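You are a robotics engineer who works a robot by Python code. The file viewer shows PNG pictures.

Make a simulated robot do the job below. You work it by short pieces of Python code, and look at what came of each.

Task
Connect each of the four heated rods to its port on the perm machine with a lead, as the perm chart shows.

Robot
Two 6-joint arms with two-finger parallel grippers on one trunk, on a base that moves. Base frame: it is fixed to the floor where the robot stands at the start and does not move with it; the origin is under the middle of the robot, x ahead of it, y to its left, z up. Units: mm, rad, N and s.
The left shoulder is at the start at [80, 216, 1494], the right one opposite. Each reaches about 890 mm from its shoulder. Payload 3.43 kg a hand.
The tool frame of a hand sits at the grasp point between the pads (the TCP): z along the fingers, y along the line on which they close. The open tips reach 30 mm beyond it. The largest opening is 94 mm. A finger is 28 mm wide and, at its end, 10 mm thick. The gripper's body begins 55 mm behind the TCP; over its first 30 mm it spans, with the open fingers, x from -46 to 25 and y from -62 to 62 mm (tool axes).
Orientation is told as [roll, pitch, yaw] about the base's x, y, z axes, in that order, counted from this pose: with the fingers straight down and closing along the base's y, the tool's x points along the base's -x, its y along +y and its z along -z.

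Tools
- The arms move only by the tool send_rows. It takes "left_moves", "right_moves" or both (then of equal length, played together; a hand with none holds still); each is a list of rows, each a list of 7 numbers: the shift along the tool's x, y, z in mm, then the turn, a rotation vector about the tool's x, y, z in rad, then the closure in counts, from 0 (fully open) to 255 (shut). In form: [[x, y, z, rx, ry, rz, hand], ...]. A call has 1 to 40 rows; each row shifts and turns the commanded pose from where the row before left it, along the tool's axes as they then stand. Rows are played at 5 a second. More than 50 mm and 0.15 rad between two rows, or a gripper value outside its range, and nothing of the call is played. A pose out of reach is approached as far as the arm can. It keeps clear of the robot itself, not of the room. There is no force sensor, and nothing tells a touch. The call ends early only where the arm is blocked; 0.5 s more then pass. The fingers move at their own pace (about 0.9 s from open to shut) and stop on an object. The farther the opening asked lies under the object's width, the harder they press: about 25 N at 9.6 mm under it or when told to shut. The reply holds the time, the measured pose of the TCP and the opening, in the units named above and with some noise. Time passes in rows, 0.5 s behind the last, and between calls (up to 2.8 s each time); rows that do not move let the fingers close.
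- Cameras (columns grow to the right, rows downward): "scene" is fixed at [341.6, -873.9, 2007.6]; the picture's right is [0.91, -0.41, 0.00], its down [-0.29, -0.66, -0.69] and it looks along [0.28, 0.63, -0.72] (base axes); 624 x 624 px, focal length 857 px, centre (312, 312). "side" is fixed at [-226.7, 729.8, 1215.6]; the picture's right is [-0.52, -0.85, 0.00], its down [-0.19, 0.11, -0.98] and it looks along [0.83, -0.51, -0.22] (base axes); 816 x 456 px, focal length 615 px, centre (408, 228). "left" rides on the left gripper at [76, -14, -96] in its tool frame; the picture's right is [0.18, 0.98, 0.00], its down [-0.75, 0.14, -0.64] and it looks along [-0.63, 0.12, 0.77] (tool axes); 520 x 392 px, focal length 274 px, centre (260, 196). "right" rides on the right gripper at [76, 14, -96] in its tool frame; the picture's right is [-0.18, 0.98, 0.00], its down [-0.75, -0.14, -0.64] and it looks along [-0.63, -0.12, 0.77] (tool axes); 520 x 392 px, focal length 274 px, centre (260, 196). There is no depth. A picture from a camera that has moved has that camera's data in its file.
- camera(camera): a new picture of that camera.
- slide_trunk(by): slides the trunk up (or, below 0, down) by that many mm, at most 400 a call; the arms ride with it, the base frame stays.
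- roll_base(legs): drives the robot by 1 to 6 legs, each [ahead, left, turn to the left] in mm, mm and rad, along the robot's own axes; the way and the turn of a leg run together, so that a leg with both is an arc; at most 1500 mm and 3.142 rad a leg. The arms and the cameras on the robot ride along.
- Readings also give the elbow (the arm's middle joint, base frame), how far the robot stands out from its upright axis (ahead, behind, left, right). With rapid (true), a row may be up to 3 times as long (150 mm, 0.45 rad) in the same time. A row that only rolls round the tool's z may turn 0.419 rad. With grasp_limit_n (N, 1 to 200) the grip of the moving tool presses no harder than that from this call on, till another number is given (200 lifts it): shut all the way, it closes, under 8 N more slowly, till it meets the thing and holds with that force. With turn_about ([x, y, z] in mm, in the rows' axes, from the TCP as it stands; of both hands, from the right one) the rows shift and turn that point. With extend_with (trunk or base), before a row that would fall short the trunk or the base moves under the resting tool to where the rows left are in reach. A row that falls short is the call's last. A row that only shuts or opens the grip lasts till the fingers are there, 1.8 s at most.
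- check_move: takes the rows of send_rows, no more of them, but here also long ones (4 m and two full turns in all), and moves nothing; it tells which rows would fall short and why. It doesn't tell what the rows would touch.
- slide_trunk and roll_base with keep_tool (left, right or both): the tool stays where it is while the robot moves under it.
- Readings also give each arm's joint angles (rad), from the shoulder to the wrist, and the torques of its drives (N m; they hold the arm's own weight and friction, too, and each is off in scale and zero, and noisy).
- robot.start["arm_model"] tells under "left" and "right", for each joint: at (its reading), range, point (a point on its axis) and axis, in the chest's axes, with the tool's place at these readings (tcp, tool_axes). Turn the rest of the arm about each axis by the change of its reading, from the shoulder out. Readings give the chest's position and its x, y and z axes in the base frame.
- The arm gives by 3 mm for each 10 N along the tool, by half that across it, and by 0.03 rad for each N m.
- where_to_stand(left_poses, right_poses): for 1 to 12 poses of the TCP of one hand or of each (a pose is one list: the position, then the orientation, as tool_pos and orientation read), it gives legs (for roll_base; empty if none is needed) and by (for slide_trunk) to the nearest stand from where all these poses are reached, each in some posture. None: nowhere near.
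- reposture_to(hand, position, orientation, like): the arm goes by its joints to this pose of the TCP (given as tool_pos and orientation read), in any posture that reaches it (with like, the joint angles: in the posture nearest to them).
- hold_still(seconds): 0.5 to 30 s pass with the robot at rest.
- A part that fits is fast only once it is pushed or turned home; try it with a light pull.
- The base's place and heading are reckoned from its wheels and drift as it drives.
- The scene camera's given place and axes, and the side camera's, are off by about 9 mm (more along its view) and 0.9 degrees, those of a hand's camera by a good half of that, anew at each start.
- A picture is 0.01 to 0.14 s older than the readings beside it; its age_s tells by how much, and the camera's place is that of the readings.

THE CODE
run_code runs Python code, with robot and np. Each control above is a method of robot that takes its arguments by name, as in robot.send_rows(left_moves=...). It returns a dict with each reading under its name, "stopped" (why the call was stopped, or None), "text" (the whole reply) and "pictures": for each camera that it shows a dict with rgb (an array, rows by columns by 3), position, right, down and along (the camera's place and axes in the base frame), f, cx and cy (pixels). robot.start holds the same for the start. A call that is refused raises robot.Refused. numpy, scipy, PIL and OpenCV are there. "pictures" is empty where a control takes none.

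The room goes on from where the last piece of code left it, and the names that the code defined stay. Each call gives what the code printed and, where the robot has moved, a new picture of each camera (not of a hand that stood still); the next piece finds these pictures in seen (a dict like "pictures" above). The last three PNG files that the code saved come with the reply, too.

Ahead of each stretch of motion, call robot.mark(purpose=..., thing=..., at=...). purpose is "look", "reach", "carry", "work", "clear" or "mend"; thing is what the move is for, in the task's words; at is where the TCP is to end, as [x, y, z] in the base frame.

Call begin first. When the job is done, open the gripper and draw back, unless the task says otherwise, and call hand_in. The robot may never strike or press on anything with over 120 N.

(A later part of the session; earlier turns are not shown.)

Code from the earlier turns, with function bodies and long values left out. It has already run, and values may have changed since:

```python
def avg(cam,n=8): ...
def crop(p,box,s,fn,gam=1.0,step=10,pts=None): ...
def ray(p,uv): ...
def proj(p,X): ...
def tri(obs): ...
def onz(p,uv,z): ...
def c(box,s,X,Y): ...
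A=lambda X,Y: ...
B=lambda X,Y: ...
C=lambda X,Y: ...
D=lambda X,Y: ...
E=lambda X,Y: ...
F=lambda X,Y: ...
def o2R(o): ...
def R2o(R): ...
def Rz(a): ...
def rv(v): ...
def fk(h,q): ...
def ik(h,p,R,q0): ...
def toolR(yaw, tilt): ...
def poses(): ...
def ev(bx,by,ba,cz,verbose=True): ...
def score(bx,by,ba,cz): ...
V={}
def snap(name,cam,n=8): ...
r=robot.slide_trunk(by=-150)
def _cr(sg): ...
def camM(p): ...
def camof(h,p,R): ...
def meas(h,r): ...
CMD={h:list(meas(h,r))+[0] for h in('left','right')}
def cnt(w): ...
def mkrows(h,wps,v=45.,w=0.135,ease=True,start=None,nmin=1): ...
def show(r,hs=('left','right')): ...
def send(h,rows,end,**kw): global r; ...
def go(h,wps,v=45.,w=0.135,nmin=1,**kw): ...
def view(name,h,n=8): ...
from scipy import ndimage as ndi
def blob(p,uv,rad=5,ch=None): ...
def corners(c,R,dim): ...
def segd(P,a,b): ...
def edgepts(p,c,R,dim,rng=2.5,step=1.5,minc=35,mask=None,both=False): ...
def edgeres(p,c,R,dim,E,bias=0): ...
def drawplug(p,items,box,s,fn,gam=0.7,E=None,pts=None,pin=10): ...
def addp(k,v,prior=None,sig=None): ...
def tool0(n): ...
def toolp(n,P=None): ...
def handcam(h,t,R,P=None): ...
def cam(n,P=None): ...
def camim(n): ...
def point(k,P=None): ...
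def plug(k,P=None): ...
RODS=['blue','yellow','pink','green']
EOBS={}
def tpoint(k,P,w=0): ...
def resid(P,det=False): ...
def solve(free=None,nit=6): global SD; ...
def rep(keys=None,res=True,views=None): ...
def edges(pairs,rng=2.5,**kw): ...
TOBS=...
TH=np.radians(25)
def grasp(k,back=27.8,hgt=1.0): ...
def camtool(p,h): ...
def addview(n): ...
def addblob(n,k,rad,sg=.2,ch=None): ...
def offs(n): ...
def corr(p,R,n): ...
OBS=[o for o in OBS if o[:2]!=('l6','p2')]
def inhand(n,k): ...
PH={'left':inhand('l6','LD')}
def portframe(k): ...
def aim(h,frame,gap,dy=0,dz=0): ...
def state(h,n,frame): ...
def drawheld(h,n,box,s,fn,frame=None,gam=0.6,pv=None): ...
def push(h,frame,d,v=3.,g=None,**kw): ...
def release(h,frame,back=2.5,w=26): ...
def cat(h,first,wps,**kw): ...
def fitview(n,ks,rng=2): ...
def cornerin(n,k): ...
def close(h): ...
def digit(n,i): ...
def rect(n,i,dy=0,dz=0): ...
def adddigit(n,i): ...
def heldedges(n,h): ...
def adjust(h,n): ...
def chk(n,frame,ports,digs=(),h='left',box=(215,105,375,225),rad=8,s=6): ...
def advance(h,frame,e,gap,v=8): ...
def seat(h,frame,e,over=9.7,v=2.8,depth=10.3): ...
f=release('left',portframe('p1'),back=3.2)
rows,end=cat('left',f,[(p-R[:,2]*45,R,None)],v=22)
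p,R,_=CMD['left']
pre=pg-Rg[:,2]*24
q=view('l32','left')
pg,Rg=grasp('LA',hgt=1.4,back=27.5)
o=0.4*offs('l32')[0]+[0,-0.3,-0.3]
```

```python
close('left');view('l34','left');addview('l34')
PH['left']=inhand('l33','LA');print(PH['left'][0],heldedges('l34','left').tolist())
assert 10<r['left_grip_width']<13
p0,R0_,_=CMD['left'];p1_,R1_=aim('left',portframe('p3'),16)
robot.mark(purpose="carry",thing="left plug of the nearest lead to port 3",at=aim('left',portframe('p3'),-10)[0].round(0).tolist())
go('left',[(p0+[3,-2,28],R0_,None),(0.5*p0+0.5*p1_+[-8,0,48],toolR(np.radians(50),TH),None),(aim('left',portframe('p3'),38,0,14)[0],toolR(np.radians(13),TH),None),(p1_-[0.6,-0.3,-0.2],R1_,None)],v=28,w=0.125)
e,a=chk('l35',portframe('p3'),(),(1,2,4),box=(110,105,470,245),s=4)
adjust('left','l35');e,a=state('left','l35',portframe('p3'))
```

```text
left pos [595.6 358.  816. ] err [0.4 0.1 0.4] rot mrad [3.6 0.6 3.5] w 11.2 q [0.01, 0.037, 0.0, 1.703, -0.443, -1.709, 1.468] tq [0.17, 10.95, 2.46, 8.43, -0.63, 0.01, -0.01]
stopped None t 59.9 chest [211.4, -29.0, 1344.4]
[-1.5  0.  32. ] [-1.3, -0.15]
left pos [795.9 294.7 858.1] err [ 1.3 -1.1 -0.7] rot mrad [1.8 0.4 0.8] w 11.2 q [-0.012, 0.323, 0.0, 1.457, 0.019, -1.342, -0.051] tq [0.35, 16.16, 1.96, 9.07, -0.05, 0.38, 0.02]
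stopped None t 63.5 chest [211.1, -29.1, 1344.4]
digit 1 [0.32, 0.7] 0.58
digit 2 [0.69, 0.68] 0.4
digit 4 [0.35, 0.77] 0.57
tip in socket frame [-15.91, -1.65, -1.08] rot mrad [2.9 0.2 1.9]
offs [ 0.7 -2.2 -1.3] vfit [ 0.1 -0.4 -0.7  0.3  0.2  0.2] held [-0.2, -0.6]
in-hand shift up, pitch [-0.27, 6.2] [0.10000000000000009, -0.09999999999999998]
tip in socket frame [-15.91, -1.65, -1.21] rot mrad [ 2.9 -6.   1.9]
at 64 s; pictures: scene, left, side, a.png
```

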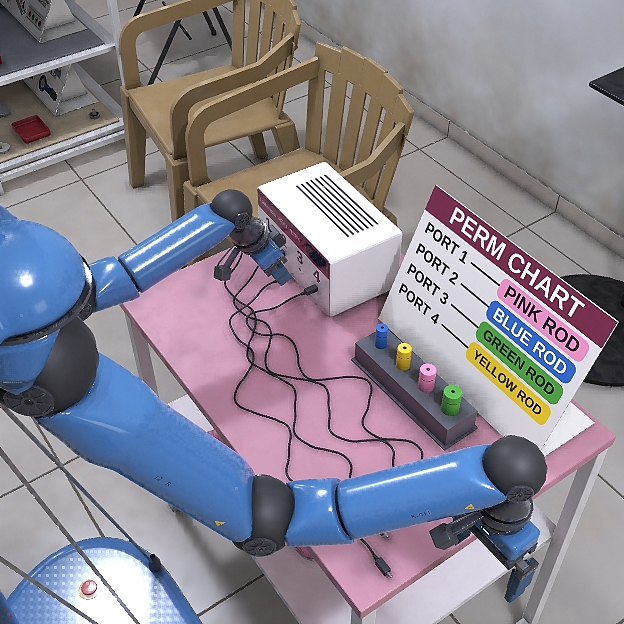

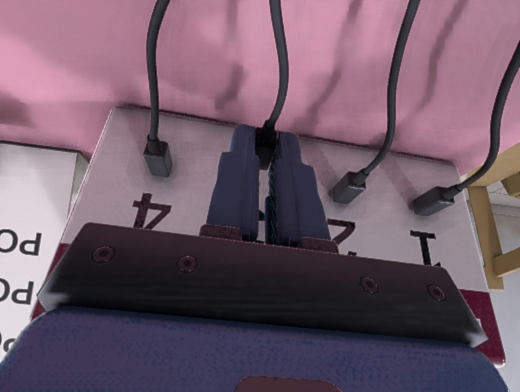

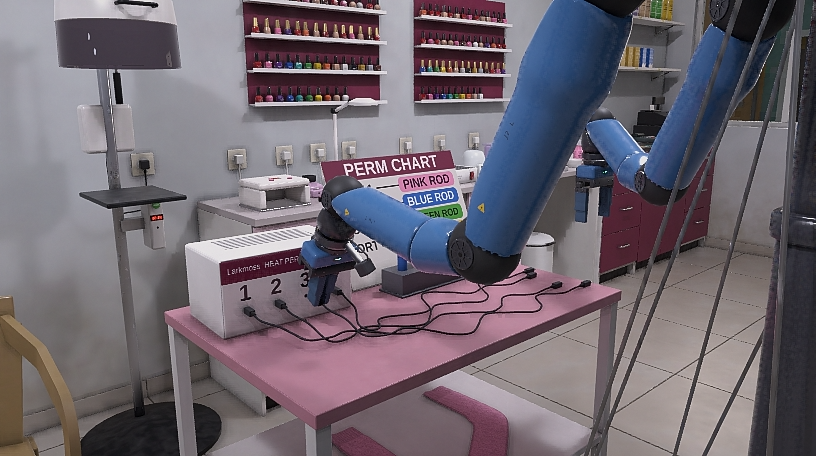

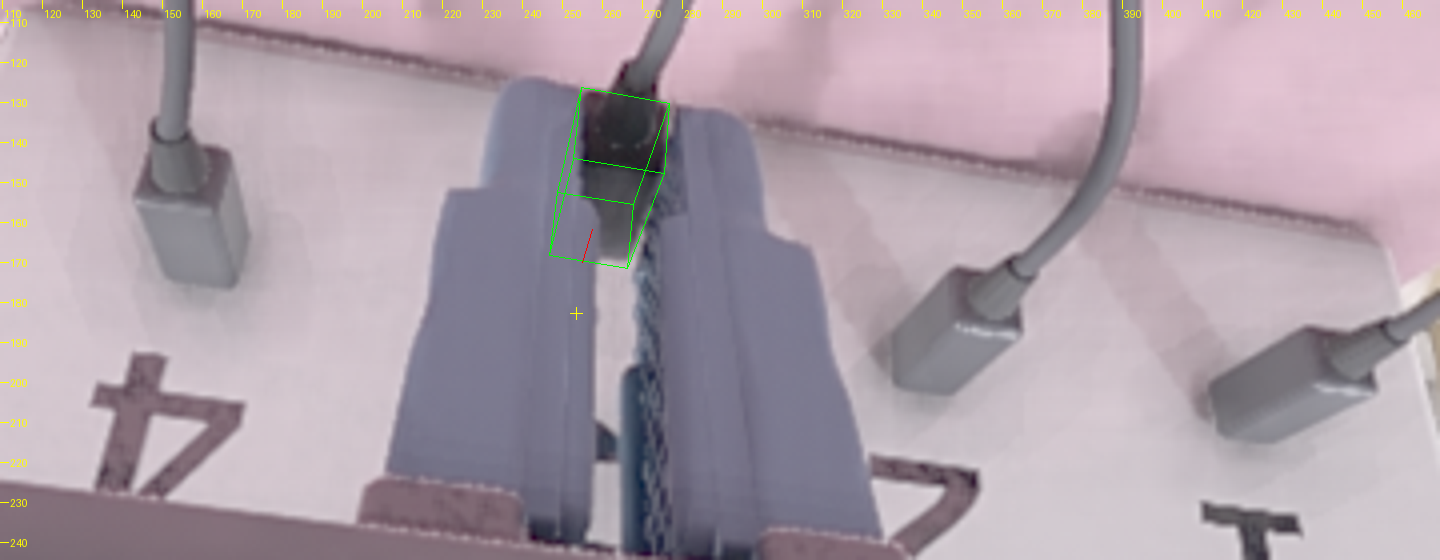

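```python
advance('left',portframe('p3'),e+[0,0.12,0],3)
e,a=chk('l36',portframe('p3'),(),(1,4),box=(110,105,470,245),s=4)
```

```text
left pos [808.7 297.  859.5] err [ 1.4 -1.9 -0.5] rot mrad [1.8 0.4 0.8] w 11.2 q [-0.009, 0.361, 0.0, 1.407, 0.019, -1.33, -0.051] tq [0.34, 16.13, 2.5, 9.16, -0.04, 0.51, -0.06]
stopped None t 64.4 chest [211.5, -29.0, 1344.4]
digit 1 [-0.23, 0.14] 0.69
digit 4 [-0.14, 0.17] 0.57
tip in socket frame [-3.26, 0.33, 0.29] rot mrad [ 2.7 -5.7  2. ]
offs [ 0.4 -1.7 -1. ] vfit [-0.1  0.1 -0.1  0.1  0.   0. ] held [0.1, -0.05]
at 64 s; pictures: scene, left, side, a.png
```

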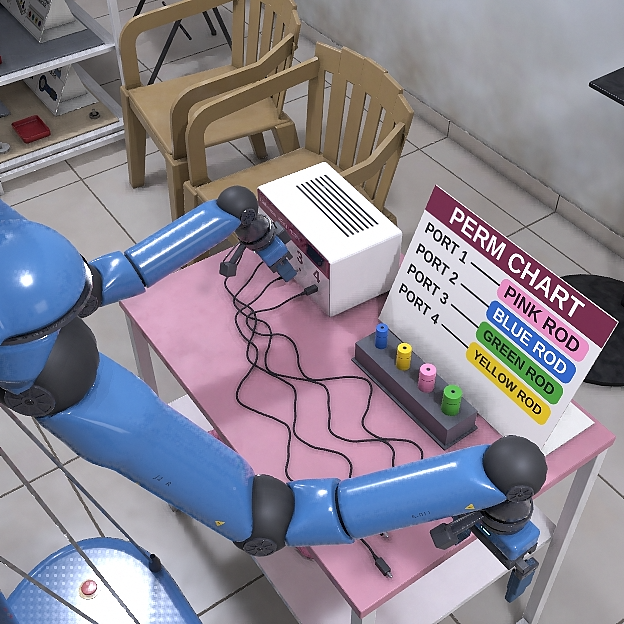

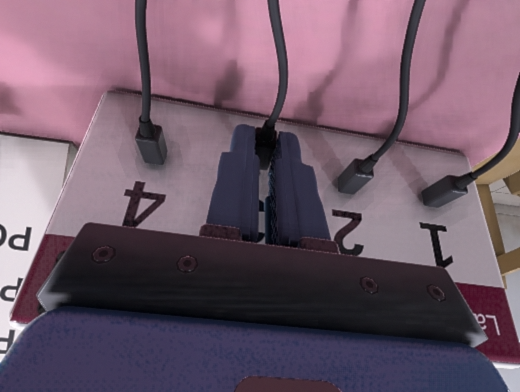

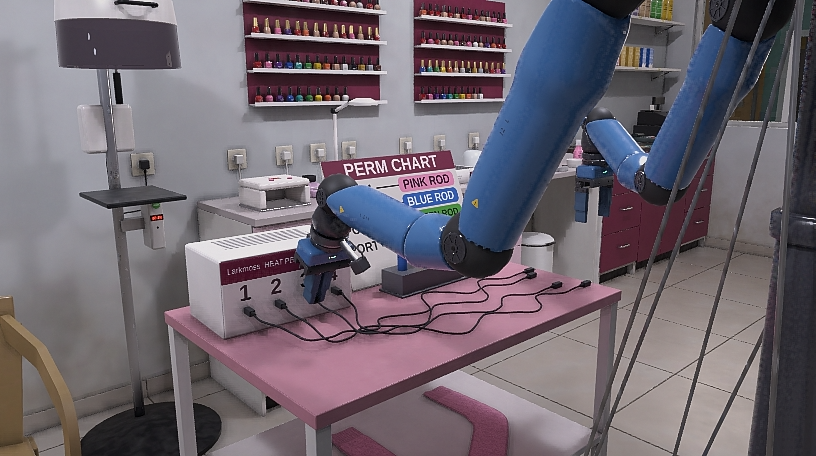

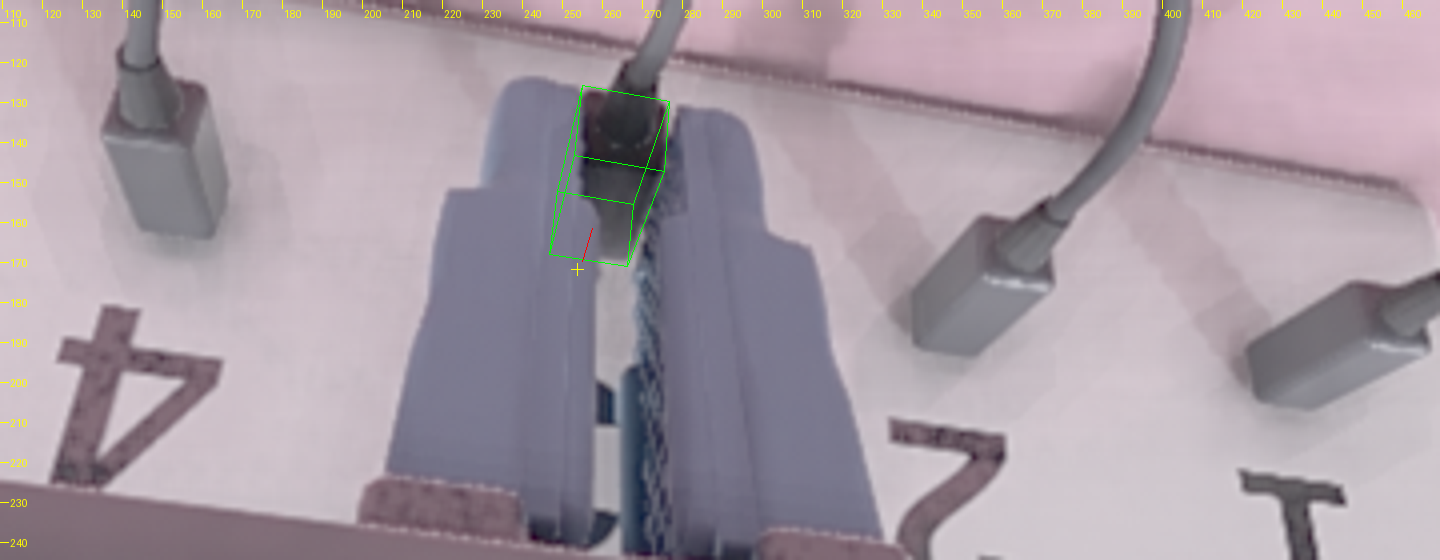

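```python
robot.mark(purpose="work",thing="press the plug into port 3",at=aim('left',portframe('p3'),-10)[0].round(0).tolist())
seat('left',portframe('p3'),e+[0,0.05,-0.1])
e,a=chk('l37',portframe('p3'),(),(1,4),box=(110,105,470,245),s=4)
```

```text
left pos [822.  299.2 859. ] err [-8.4 -2.3 -0.8] rot mrad [-1.7 20.1  3.4] w 11.2 q [-0.01, 0.428, 0.0, 1.306, 0.021, -1.319, -0.054] tq [0.77, 27.15, 2.17, 11.09, 0.04, 4.69, -0.04]
stopped None t 67.0 chest [207.0, -29.0, 1345.0]
digit 1 [-0.08, -0.26] 0.75
digit 4 [0.39, -0.16] 0.57
tip in socket frame [10.36, 0.13, -0.06] rot mrad [ 1.4 15.1  2.2]
offs [-8.6 -1.5 -0.4] vfit [-0.3 -0.3  0.3  0.3  0.  -0.1] held [0.05, -0.1]
at 67 s; pictures: scene, left, side, a.png
```

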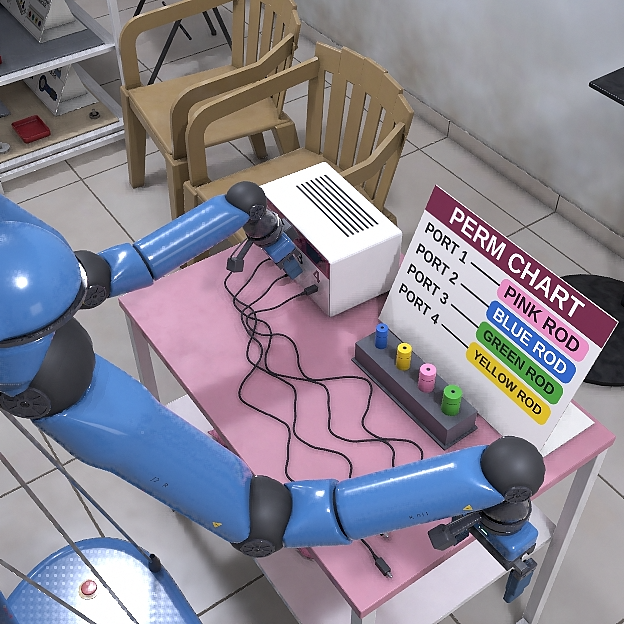

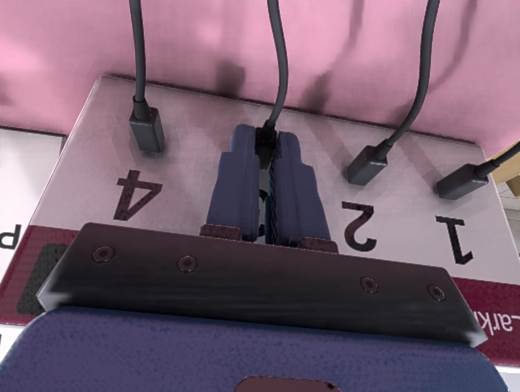

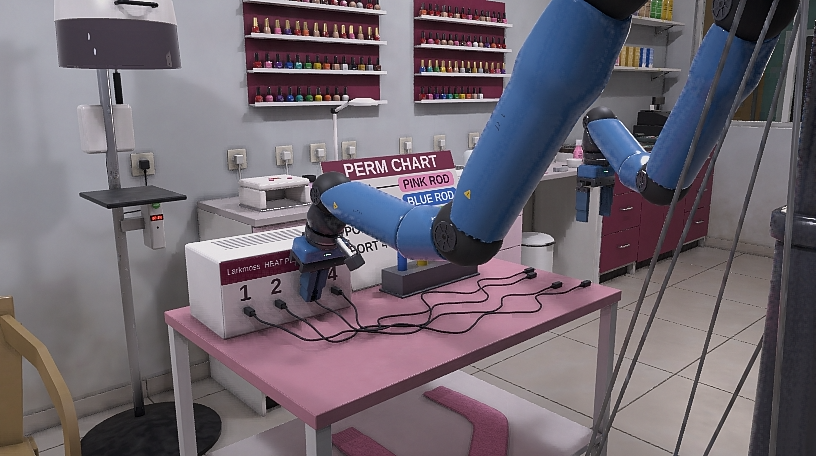

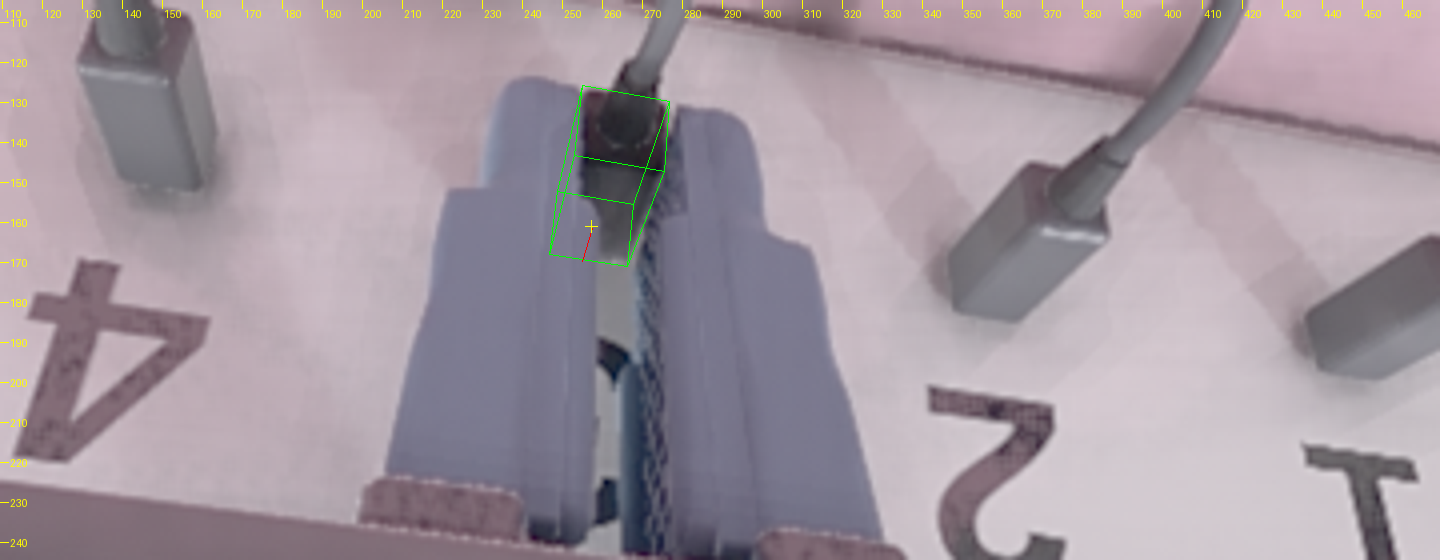

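```python
robot.mark(purpose="work",thing="light pull on the plug in port 3",at=aim('left',portframe('p3'),-10)[0].round(0).tolist())
push('left',portframe('p3'),[-12.8,0,0],v=3)
e,a=chk('l38',portframe('p3'),(),(1,4),box=(110,105,470,245),s=3)
```

```text
left pos [821.8 298.3 857.9] err [ 4.1 -1.6 -1.9] rot mrad [-0.5 -3.  -0.4] w 11.2 q [-0.009, 0.394, 0.0, 1.354, 0.024, -1.306, -0.056] tq [1.11, 14.66, 2.4, 8.21, -0.3, -0.53, -0.02]
stopped None t 68.4 chest [213.2, -27.1, 1343.6]
digit 1 [-0.15, -0.57] 0.75
digit 4 [0.11, -0.53] 0.57
tip in socket frame [10.21, 0.13, 0.13] rot mrad [-0.2 -9.8  0.1]
offs [ 3.3 -1.4 -1.1] vfit [-0.2 -0.1  0.6  0.2 -0.   0. ] held [0.05, -0.1]
at 68 s; pictures: scene, right, side, a.png
```

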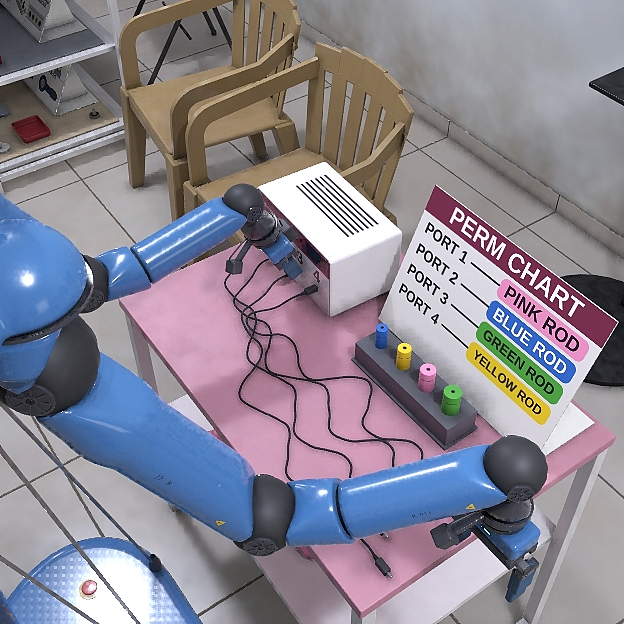

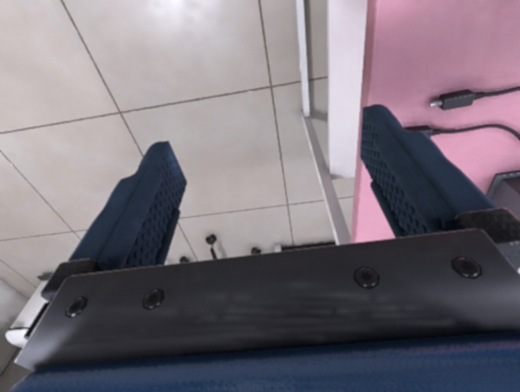

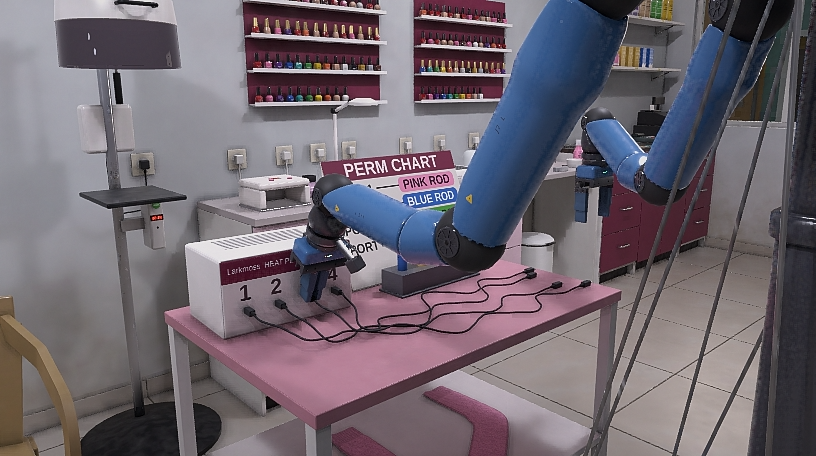

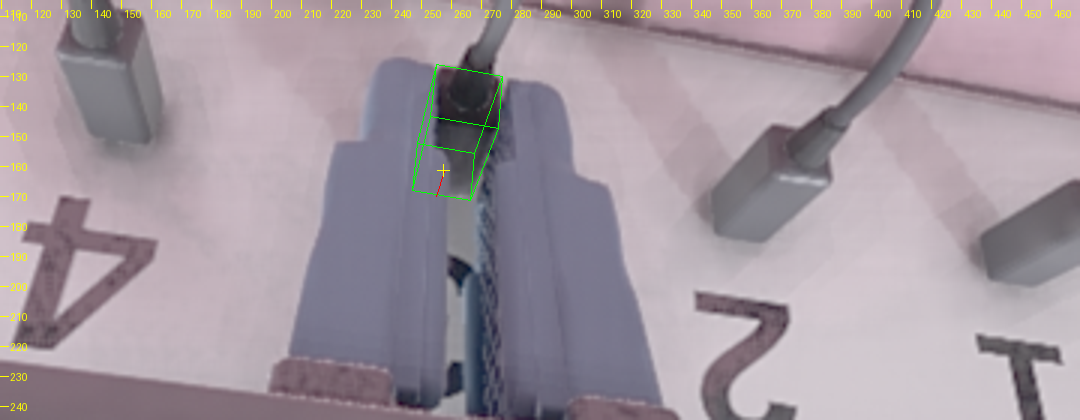

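```python
def chest():
    return np.array(r['chest position']),np.array(r['chest axes']).T
def ikw(h,p,R,q0=None):
    o,Rb=chest();q,e,m=ik(h,Rb.T@(p-o),Rb.T@R,q0 if q0 is not None else r[h+'_joint angles'])
    return q,e,m,[Rb@x+o for x in fk(h,q)[2]]
def seg2(a,b,c,d):
    return min(segd(a+(b-a)*t,c,d) for t in np.linspace(0,1,60))
cs=cam('sd0')['position']
for p,yaw,tl in[((640,480,960),.3,15),((700,480,1050),.3,25),((680,560,1000),.3,25),((740,450,1080),.2,25),((720,400,1100),.2,25),((760,380,1100),.15,25),((650,650,1000),.4,20),((740,520,1030),.2,25)]:
    q,e,m,P=ikw('left',np.array(p,float),toolR(yaw,np.radians(tl)))
    print(p,np.round(q,2).tolist(),round(e,1),P[3],[round(min(seg2(P[1],P[3],cs,point(k)+[0,0,20]),seg2(P[3],P[5],cs,point(k)+[0,0,20]),seg2(P[5],np.array(p),cs,point(k)+[0,0,20]))) for k in RODS])
```

```text
(640, 480, 960) [0.47, 0.31, 0.0, 1.86, 0.1, -1.92, -0.32] 0.0 [ 365.9  289.9 1010.1] [15, 4, 20, 19]
(700, 480, 1050) [0.42, 0.47, 0.0, 1.89, 0.14, -1.94, -0.23] 0.0 [ 411.7  311.7 1036.8] [24, 3, 14, 30]
(680, 560, 1000) [0.58, 0.47, 0.0, 1.69, 0.2, -1.77, -0.39] 0.0 [ 393.2  337.5 1038.1] [8, 4, 20, 35]
(740, 450, 1080) [0.33, 0.56, 0.0, 1.84, 0.15, -1.98, -0.24] 0.0 [ 445.3  311.9 1057. ] [34, 30, 44, 59]
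(720, 400, 1100) [0.26, 0.48, 0.0, 2.03, 0.12, -2.01, -0.17] 16.4 [ 430.5  285.9 1038.9] [42, 17, 11, 27]
(760, 380, 1100) [0.19, 0.56, 0.0, 1.9, 0.11, -2.01, -0.16] 6.3 [ 459.5  282.4 1057. ] [48, 32, 36, 51]
(650, 650, 1000) [0.71, 0.63, 0.0, 1.44, 0.17, -1.76, -0.44] 0.0 [ 401.5  390.5 1072.5] [44, 57, 70, 82]
(740, 520, 1030) [0.45, 0.57, 0.0, 1.63, 0.19, -1.8, -0.36] 0.0 [ 432.2  335.8 1058.8] [28, 36, 51, 65]
at 68 s; pictures: none, as the robot has not moved
```

```python
crop(V['r1'],(480,35,520,80),24,'a.png',0.6)
crop(V['r0'],(480,165,520,210),24,'b.png',0.6)
snap('sc38','scene',12);crop(V['sc38'],(345,415,415,465),16,'c.png',0.6)
```

```text
at 68 s; pictures: a.png, b.png, c.png
```

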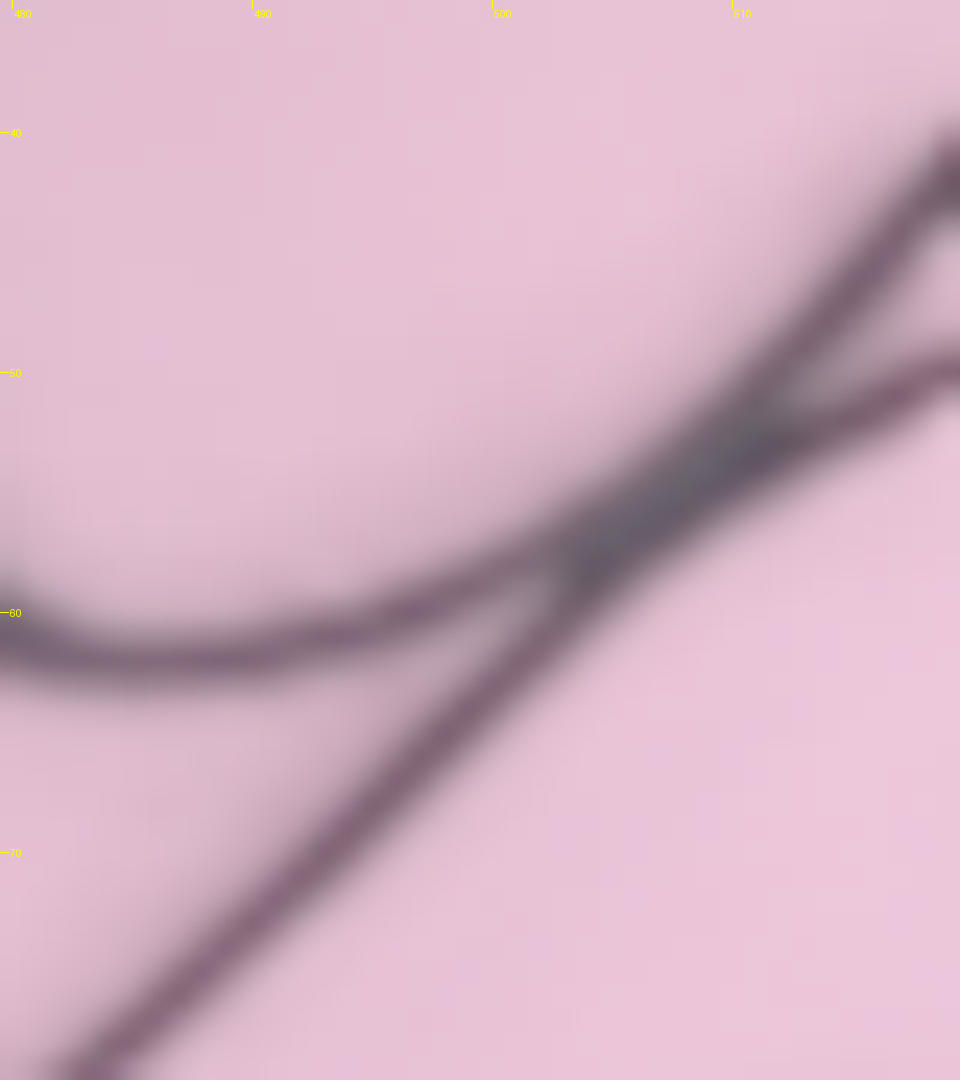

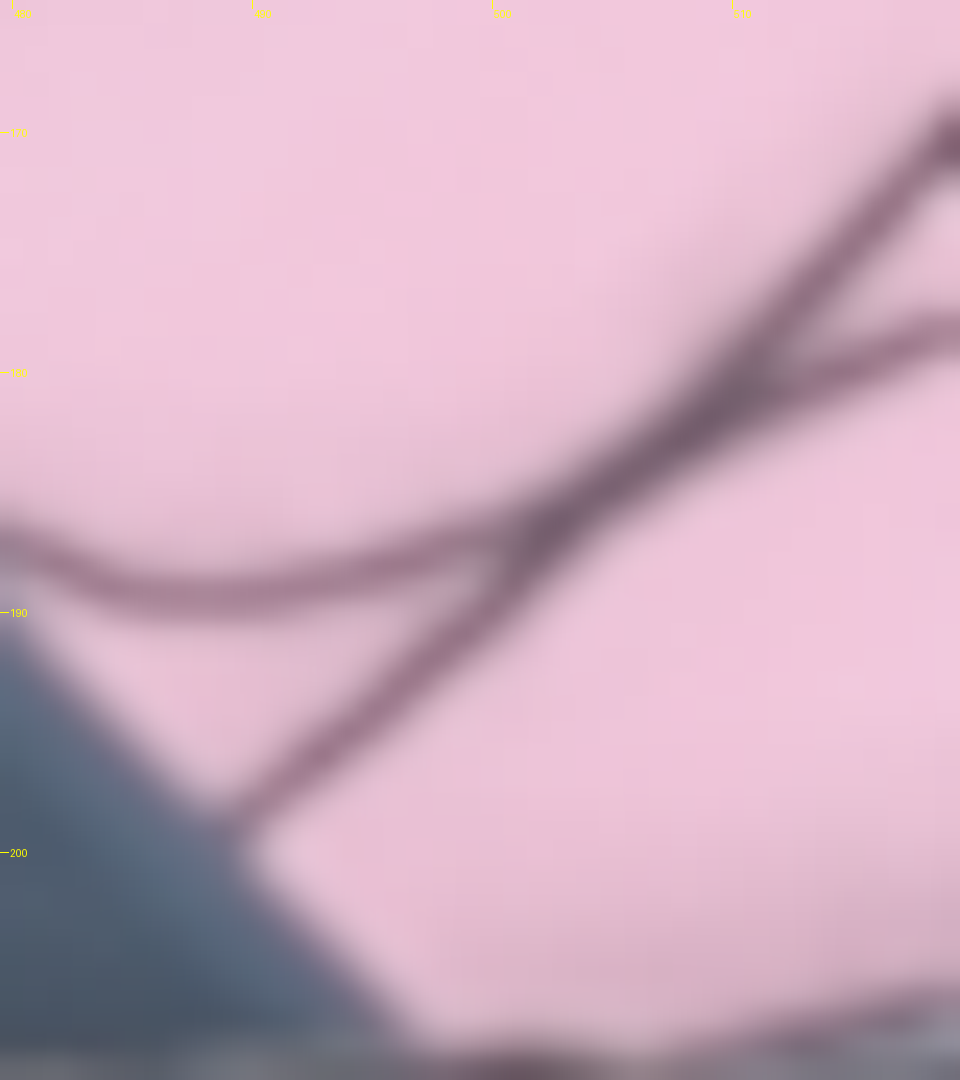

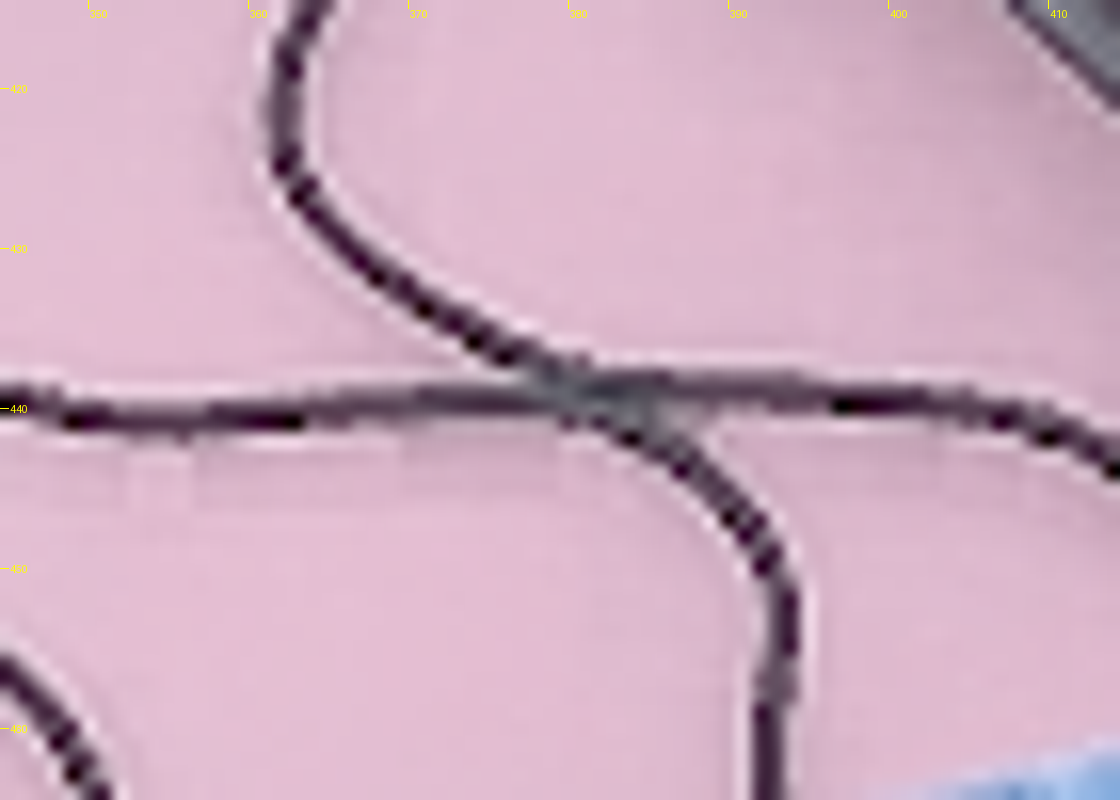

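```python
def dark(n):
    a=np.asarray(V[n]['rgb'],float)[...,0];return ndi.spline_filter(a)
ds={n:dark(n) for n in('sc0','sd0','r1')}
def samp(n,U): return ndi.map_coordinates(ds[n],[U[...,1]-.5,U[...,0]-.5],prefilter=False,mode='nearest')
def centre(n,P,t):
    nn=np.array([-t[1],t[0]])/np.linalg.norm(t);ss=np.arange(-2,2.01,.1)
    g=np.mean([samp(n,P+k*t/np.linalg.norm(t)+ss[:,None]*nn) for k in(-1,-.5,0,.5,1)],0);w=np.clip(g.max()*0.8-g,0,None);return P+nn*(w@ss)/w.sum()
Cc=np.array([(336,434),(343,439.3),(352,441.5),(360,441),(367,440),(373,439.7),(390,439),(396,439.5),(403,440),(410,441.5),(416,445),(420.5,451),(422,460)],float)
Dc=np.array([(361,418),(361.3,425),(365,430),(370,433.8),(374,436),(387,443),(390.5,446.5),(393.5,452),(393,460),(393.5,468)],float)
for nm,Cv in(('C',Cc),('D',Dc)):
    T=np.gradient(Cv,axis=0);out=[]
    for P,t in zip(Cv,T):
        Q=centre('sc0',P,t);zs=np.arange(778,792,.2);X=np.array([onz(cam('sc0'),Q,z) for z in zs]);row=[]
        for n in('sd0','r1'):
            g=samp(n,proj(cam(n),X));row.append('%.1f(%d)'%(zs[np.argmin(g)],g.max()-g.min()))
        print(nm,P,row)
```

```text
C [336. 434.] ['782.0(124)', '778.6(0)']
C [343.  439.3] ['783.0(182)', '779.4(2)']
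C [352.  441.5] ['782.0(144)', '791.8(1)']
C [360. 441.] ['782.2(185)', '786.2(1)']
C [367. 440.] ['781.8(154)', '778.0(5)']
C [373.  439.7] ['782.2(177)', '782.4(14)']
C [390. 439.] ['782.0(170)', '781.2(23)']
C [396.  439.5] ['781.4(170)', '782.6(11)']
C [403. 440.] ['789.2(160)', '778.0(21)']
C [410.  441.5] ['780.2(163)', '783.4(7)']
C [416. 445.] ['782.0(170)', '790.4(6)']
C [420.5 451. ] ['781.6(188)', '784.0(10)']
C [422. 460.] ['782.2(208)', '785.0(22)']
D [361. 418.] ['781.8(195)', '778.0(67)']
D [361.3 425. ] ['782.0(175)', '786.8(39)']
D [365. 430.] ['783.0(185)', '789.4(65)']
D [370.  433.8] ['782.0(118)', '778.0(13)']
D [374. 436.] ['786.8(150)', '782.6(69)']
D [387. 443.] ['781.6(190)', '785.6(11)']
D [390.5 446.5] ['781.4(173)', '783.2(20)']
D [393.5 452. ] ['781.8(188)', '783.6(44)']
D [393. 460.] ['781.6(201)', '781.8(76)']
D [393.5 468. ] ['782.0(185)', '784.0(47)']
at 68 s; pictures: none, as the robot has not moved
```

```python
park=np.array([625,690,1010.])
robot.mark(purpose="clear",thing="plug in port 3",at=park.tolist())
f=release('left',portframe('p3'),back=2.8);p,R,_=f[1]
r1_,e1=cat('left',f,[(p-R[:,2]*45,R,None)],v=22)
send('left',r1_,e1);view('l39','left');addview('l39')
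crop(V['l39'],(100,20,480,230),3,'a.png',0.6)
rows,end,path=mkrows('left',[(p-R[:,2]*110+[-25,45,0],R,cnt(45)),(park,toolR(0.45,np.radians(18)),0)],v=45)
print(robot.check_move(left_moves=rows)['text'])
send('left',rows,end)
```

```text
left pos [803.9 298.2 899.4] err [ 2.4  0.4 -1.1] rot mrad [ 6.   2.9 -0. ] w 26.2 q [-0.007, 0.365, 0.0, 1.529, 0.019, -1.456, -0.054] tq [0.0, 16.96, 2.37, 8.66, -0.15, 0.34, 0.04]
stopped None t 70.4 chest [210.7, -28.7, 1345.0]
every row is in reach
left pos [ 624.6  687.3 1006.9] err [-0.4 -2.7 -3.1] rot mrad [-2.7  3.3  2.7] w 93.8 q [0.775, 0.7, 0.0, 1.342, 0.155, -1.768, -0.463] tq [-0.55, 20.66, 1.62, 8.56, 0.01, 0.37, 0.06]
stopped None t 73.5 chest [210.6, -28.8, 1345.0]
at 74 s; pictures: scene, left, side, a.png
```

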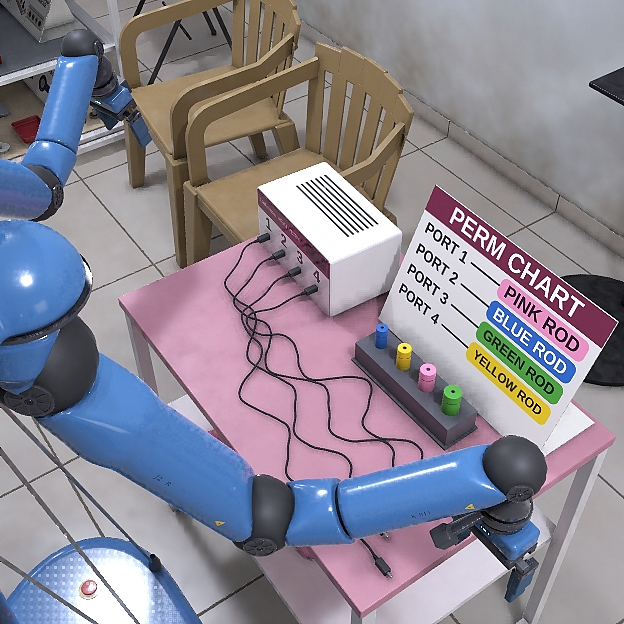

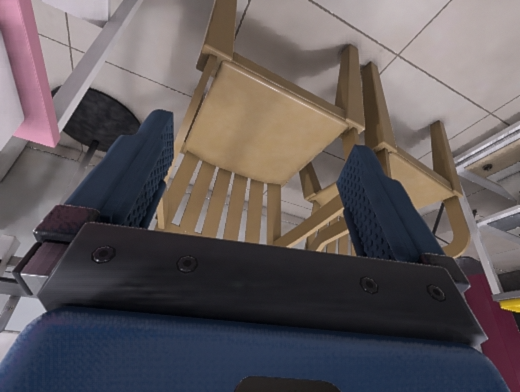

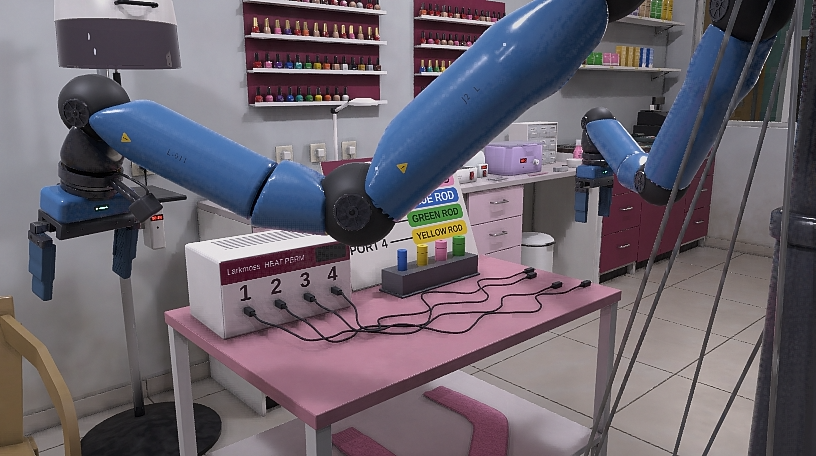

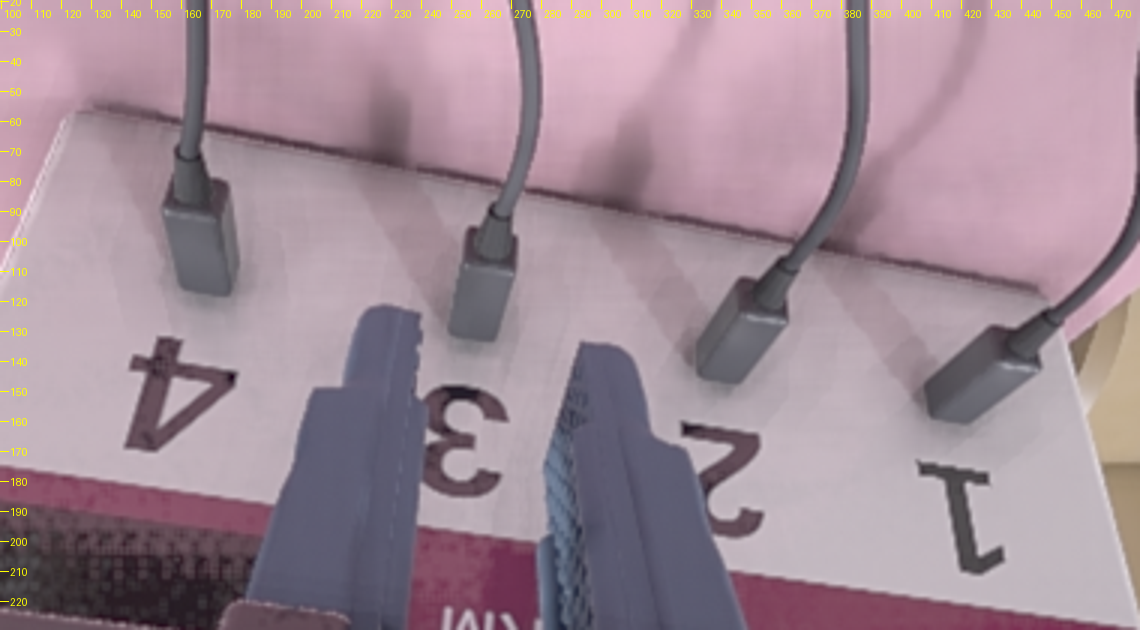

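```python
def camR(M): return M
CMD['right']=[np.array([797.4,-437.4,939.3]),toolR(0.190,0),0]
print(meas('right',r)[0])
pg,Rg=grasp('RC');print(pg)
W1=(np.array([822,-305,905.]),toolR(np.radians(-58),np.radians(17)),cnt(36))
cc=handcam('right',*W1[:2])
for k in('RA','RB','RC','RD'): print(k,proj(cc,plug(k)[0]))
print('green',proj(cc,point('green')),cc['position'])
rows,end,path=mkrows('right',[W1,(pg-Rg[:,2]*24,Rg,cnt(22))]);print(robot.check_move(right_moves=rows)['text'])
print([np.round(handcam('right',*x)['position']).tolist() for x in path])
```

```text
[ 799.5 -437.8  938.4]
[ 851.1 -270.8  815. ]
RA [52.2 -4.6]
RB [115.3 -40.9]
RC [309.3  28.6]
RD [277.7 -37.5]
green [1441.6 -500.7] [ 778.9 -217.8  973.6]
every row is in reach
[[723.0, -429.0, 1032.0], [722.0, -403.0, 1029.0], [722.0, -377.0, 1024.0], [725.0, -352.0, 1019.0], [730.0, -327.0, 1013.0], [737.0, -303.0, 1006.0], [746.0, -279.0, 999.0], [756.0, -257.0, 991.0], [767.0, -236.0, 982.0], [780.0, -216.0, 973.0], [797.0, -196.0, 956.0], [816.0, -178.0, 932.0], [837.0, -162.0, 905.0], [848.0, -155.0, 891.0]]
at 74 s; pictures: scene, side
```

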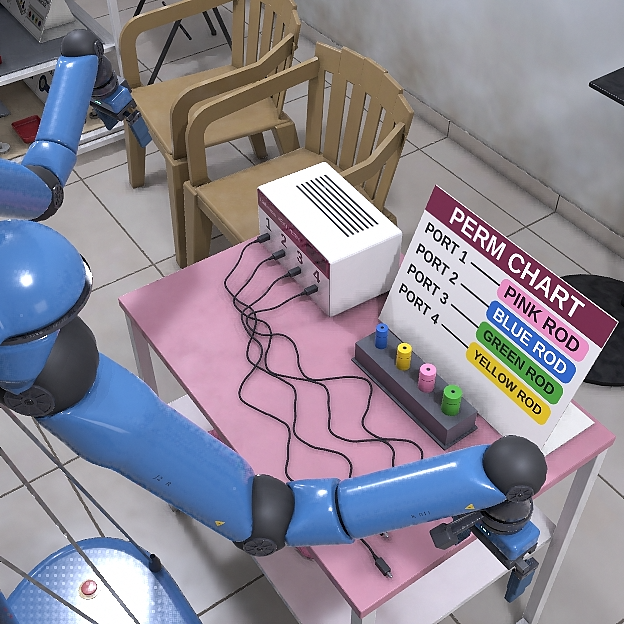

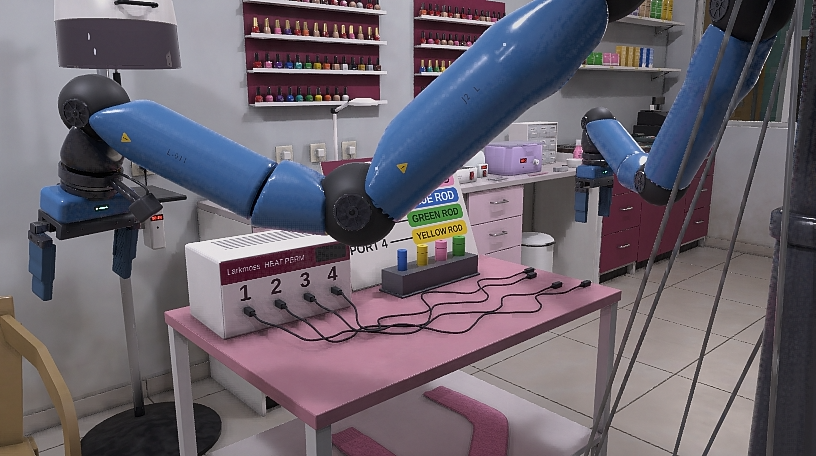

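```python
W1=(np.array([828,-252,895.]),toolR(np.radians(-64),np.radians(21)),cnt(30))
robot.mark(purpose="reach",thing="right plug of port 2's lead",at=pg.round(0).tolist())
go('right',[W1],v=35);view('r3','right');addview('r3')
drawplug(camim('r3'),[plug(k) for k in('RA','RB','RC','RD')],(60,0,400,170),4,'a.png')
```

```text
right pos [ 828.4 -251.4  893.1] err [ 0.4  0.6 -1.9] rot mrad [-5.2  2.7 -2.8] w 30.2 q [0.105, 0.34, 0.0, 1.564, -0.351, -1.758, 1.112] tq [-0.17, 11.1, 0.47, 8.09, -0.23, -0.06, 0.06]
stopped None t 76.4 chest [210.6, -28.5, 1345.0]
at 76 s; pictures: scene, right, side, a.png
```

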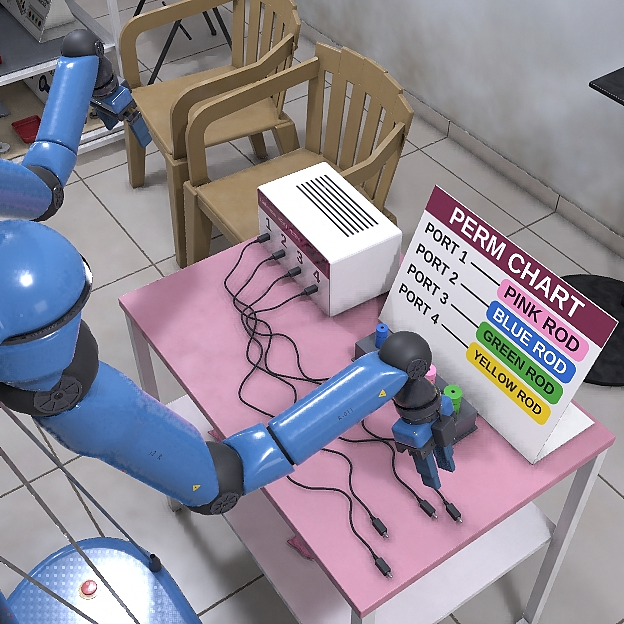

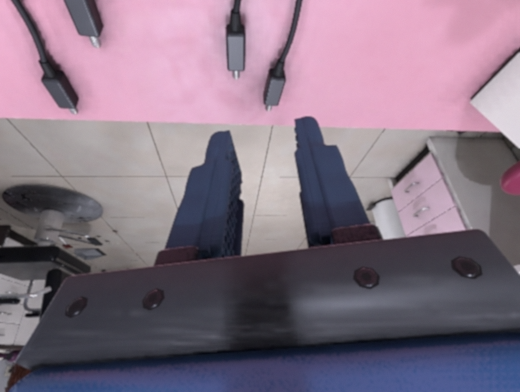

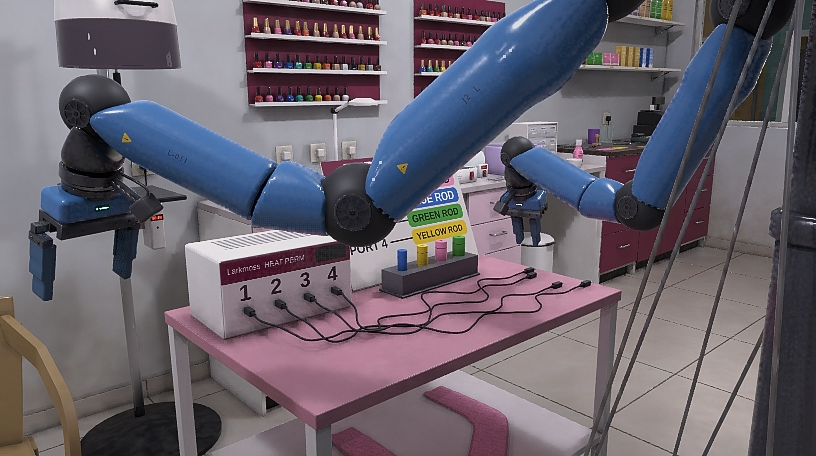

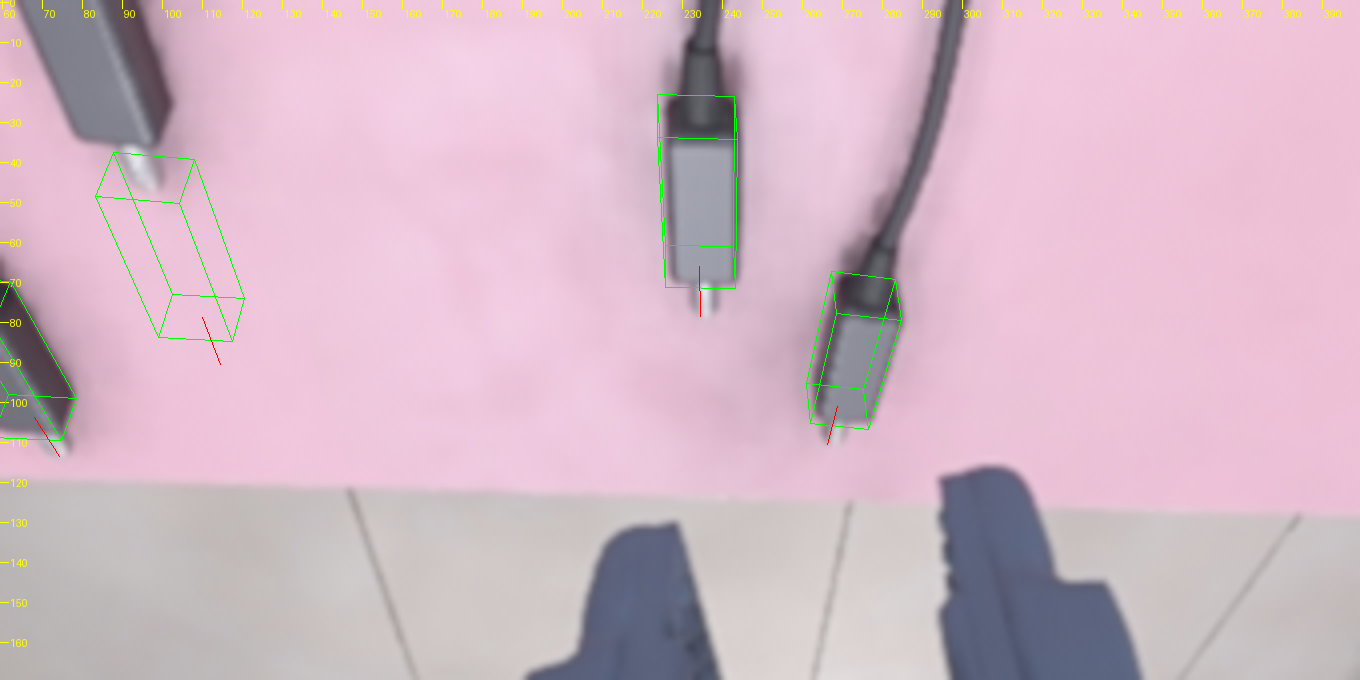

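```python
TOBS+=[('right','t-',30.2,np.array([229.2,130.2]),.5),('right','t+',30.2,np.array([294.2,119.2]),.5)]
snap('sc3','scene',8)
x=onz(cam('sc3'),(379.5,526.5),786);addp('pl_RB2',[x[0],x[1],-1400],sig=[20,20,200]);print(x)
EALL=dict(EOBS);OALL=list(OBS)
keep=lambda n: not(n[0]=='l' and int(n[1:])>8)
EOBS={k:v for k,v in EOBS.items() if keep(k[0])};OBS=[o for o in OBS if keep(o[0])]
def rfree(k): return k[:3] in('v_r','fx_') or k[:4]=='pl_R' or k in('he_right','f_right','b_right','hold') or k[:2]=='d_' or k[:4] in('pt_h','pt_t','pt_c','pt_m')
for rg in(3,2,1.5):
    edges([('r3',k) for k in('RA','RC','RD','RB2')]+[('sc3','RB2')],rg);solve(rfree)
rep(['he_right','v_r1','v_r2','v_r3','hold','pl_RA','pl_RB2','pl_RC','pl_RD','b_right'],views=['r1','r2','r3','sc3','right'])
print(offs('r3')[0])
pg,Rg=grasp('RC',hgt=1.3)
go('right',[(pg-Rg[:,2]*24,Rg,cnt(22))],v=22,w=0.1);view('r4','right');addview('r4')
drawplug(camim('r4'),[plug(k) for k in('RA','RB2','RC','RD')],(160,40,340,190),6,'a.png')
```

```text
[ 732.6 -258.5  786. ]
he_right [-3.42, -4.32, 2.57, -1.43, -8.71, -4.03] +- [0.11, 0.11, 0.09, 0.91, 1.22, 1.38]
v_r1 [0.36, 0.31, 0.21, 0.46, -0.39, -0.19] +- [0.46, 0.47, 0.52, 1.05, 1.09, 1.08]
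v_r2 [0.03, -0.36, -0.05, -0.24, 0.05, -0.06] +- [0.43, 0.47, 0.51, 1.12, 1.17, 1.16]
v_r3 [-0.31, -0.12, -0.05, -0.63, 0.3, -0.24] +- [0.4, 0.45, 0.27, 1.16, 1.12, 1.11]
hold [899.21, 51.89, 876.11, 200.83, 61.95] +- [0.64, 0.68, 0.47, 4.68, 0.29]
pl_RA [704.89, -321.98, -1411.71] +- [0.46, 0.49, 7.76]
pl_RB2 [732.82, -259.37, -1429.53] +- [0.43, 0.45, 9.01]
pl_RC [853.05, -285.66, -1463.64] +- [0.43, 0.44, 6.74]
pl_RD [819.03, -262.15, -1351.57] +- [0.41, 0.42, 5.15]
b_right [-0.17] +- [0.03]
r1 green [0.0, -0.0]; r1 RD [-0.4, 0.4]; r1 RC [-0.8, 0.5]; r2 RD [-0.9, 0.2]; r1 RDe 0.08(28); r1 RCe 0.13(24); r2 RDe 0.14(45); r3 RAe 0.13(56); r3 RCe 0.17(47); r3 RDe 0.22(57); r3 RB2e 0.16(48); sc3 RB2e 0.08(19); right s0 [-0.0, 0.3]; right s1 [0.0, 0.1]; right s2 [-0.1, 0.0]; right s3 [-0.2, -0.1]; right t+ [0.2, -0.2]; right t- [0.2, -0.0]; right t- [0.1, -0.2]; right t+ [0.4, -0.4]
[ 0.5  0.3 -1.3]
right pos [ 851.  -260.6  836.4] err [ 0.7 -0.1 -0.6] rot mrad [-0.8  0.8  4.2] w 22.3 q [0.093, 0.461, 0.0, 1.182, -0.436, -1.632, 1.529] tq [0.11, 12.4, 0.22, 8.22, -0.28, 0.03, 0.08]
stopped None t 78.0 chest [210.4, -28.5, 1345.0]
at 78 s; pictures: scene, right, side, a.png
```

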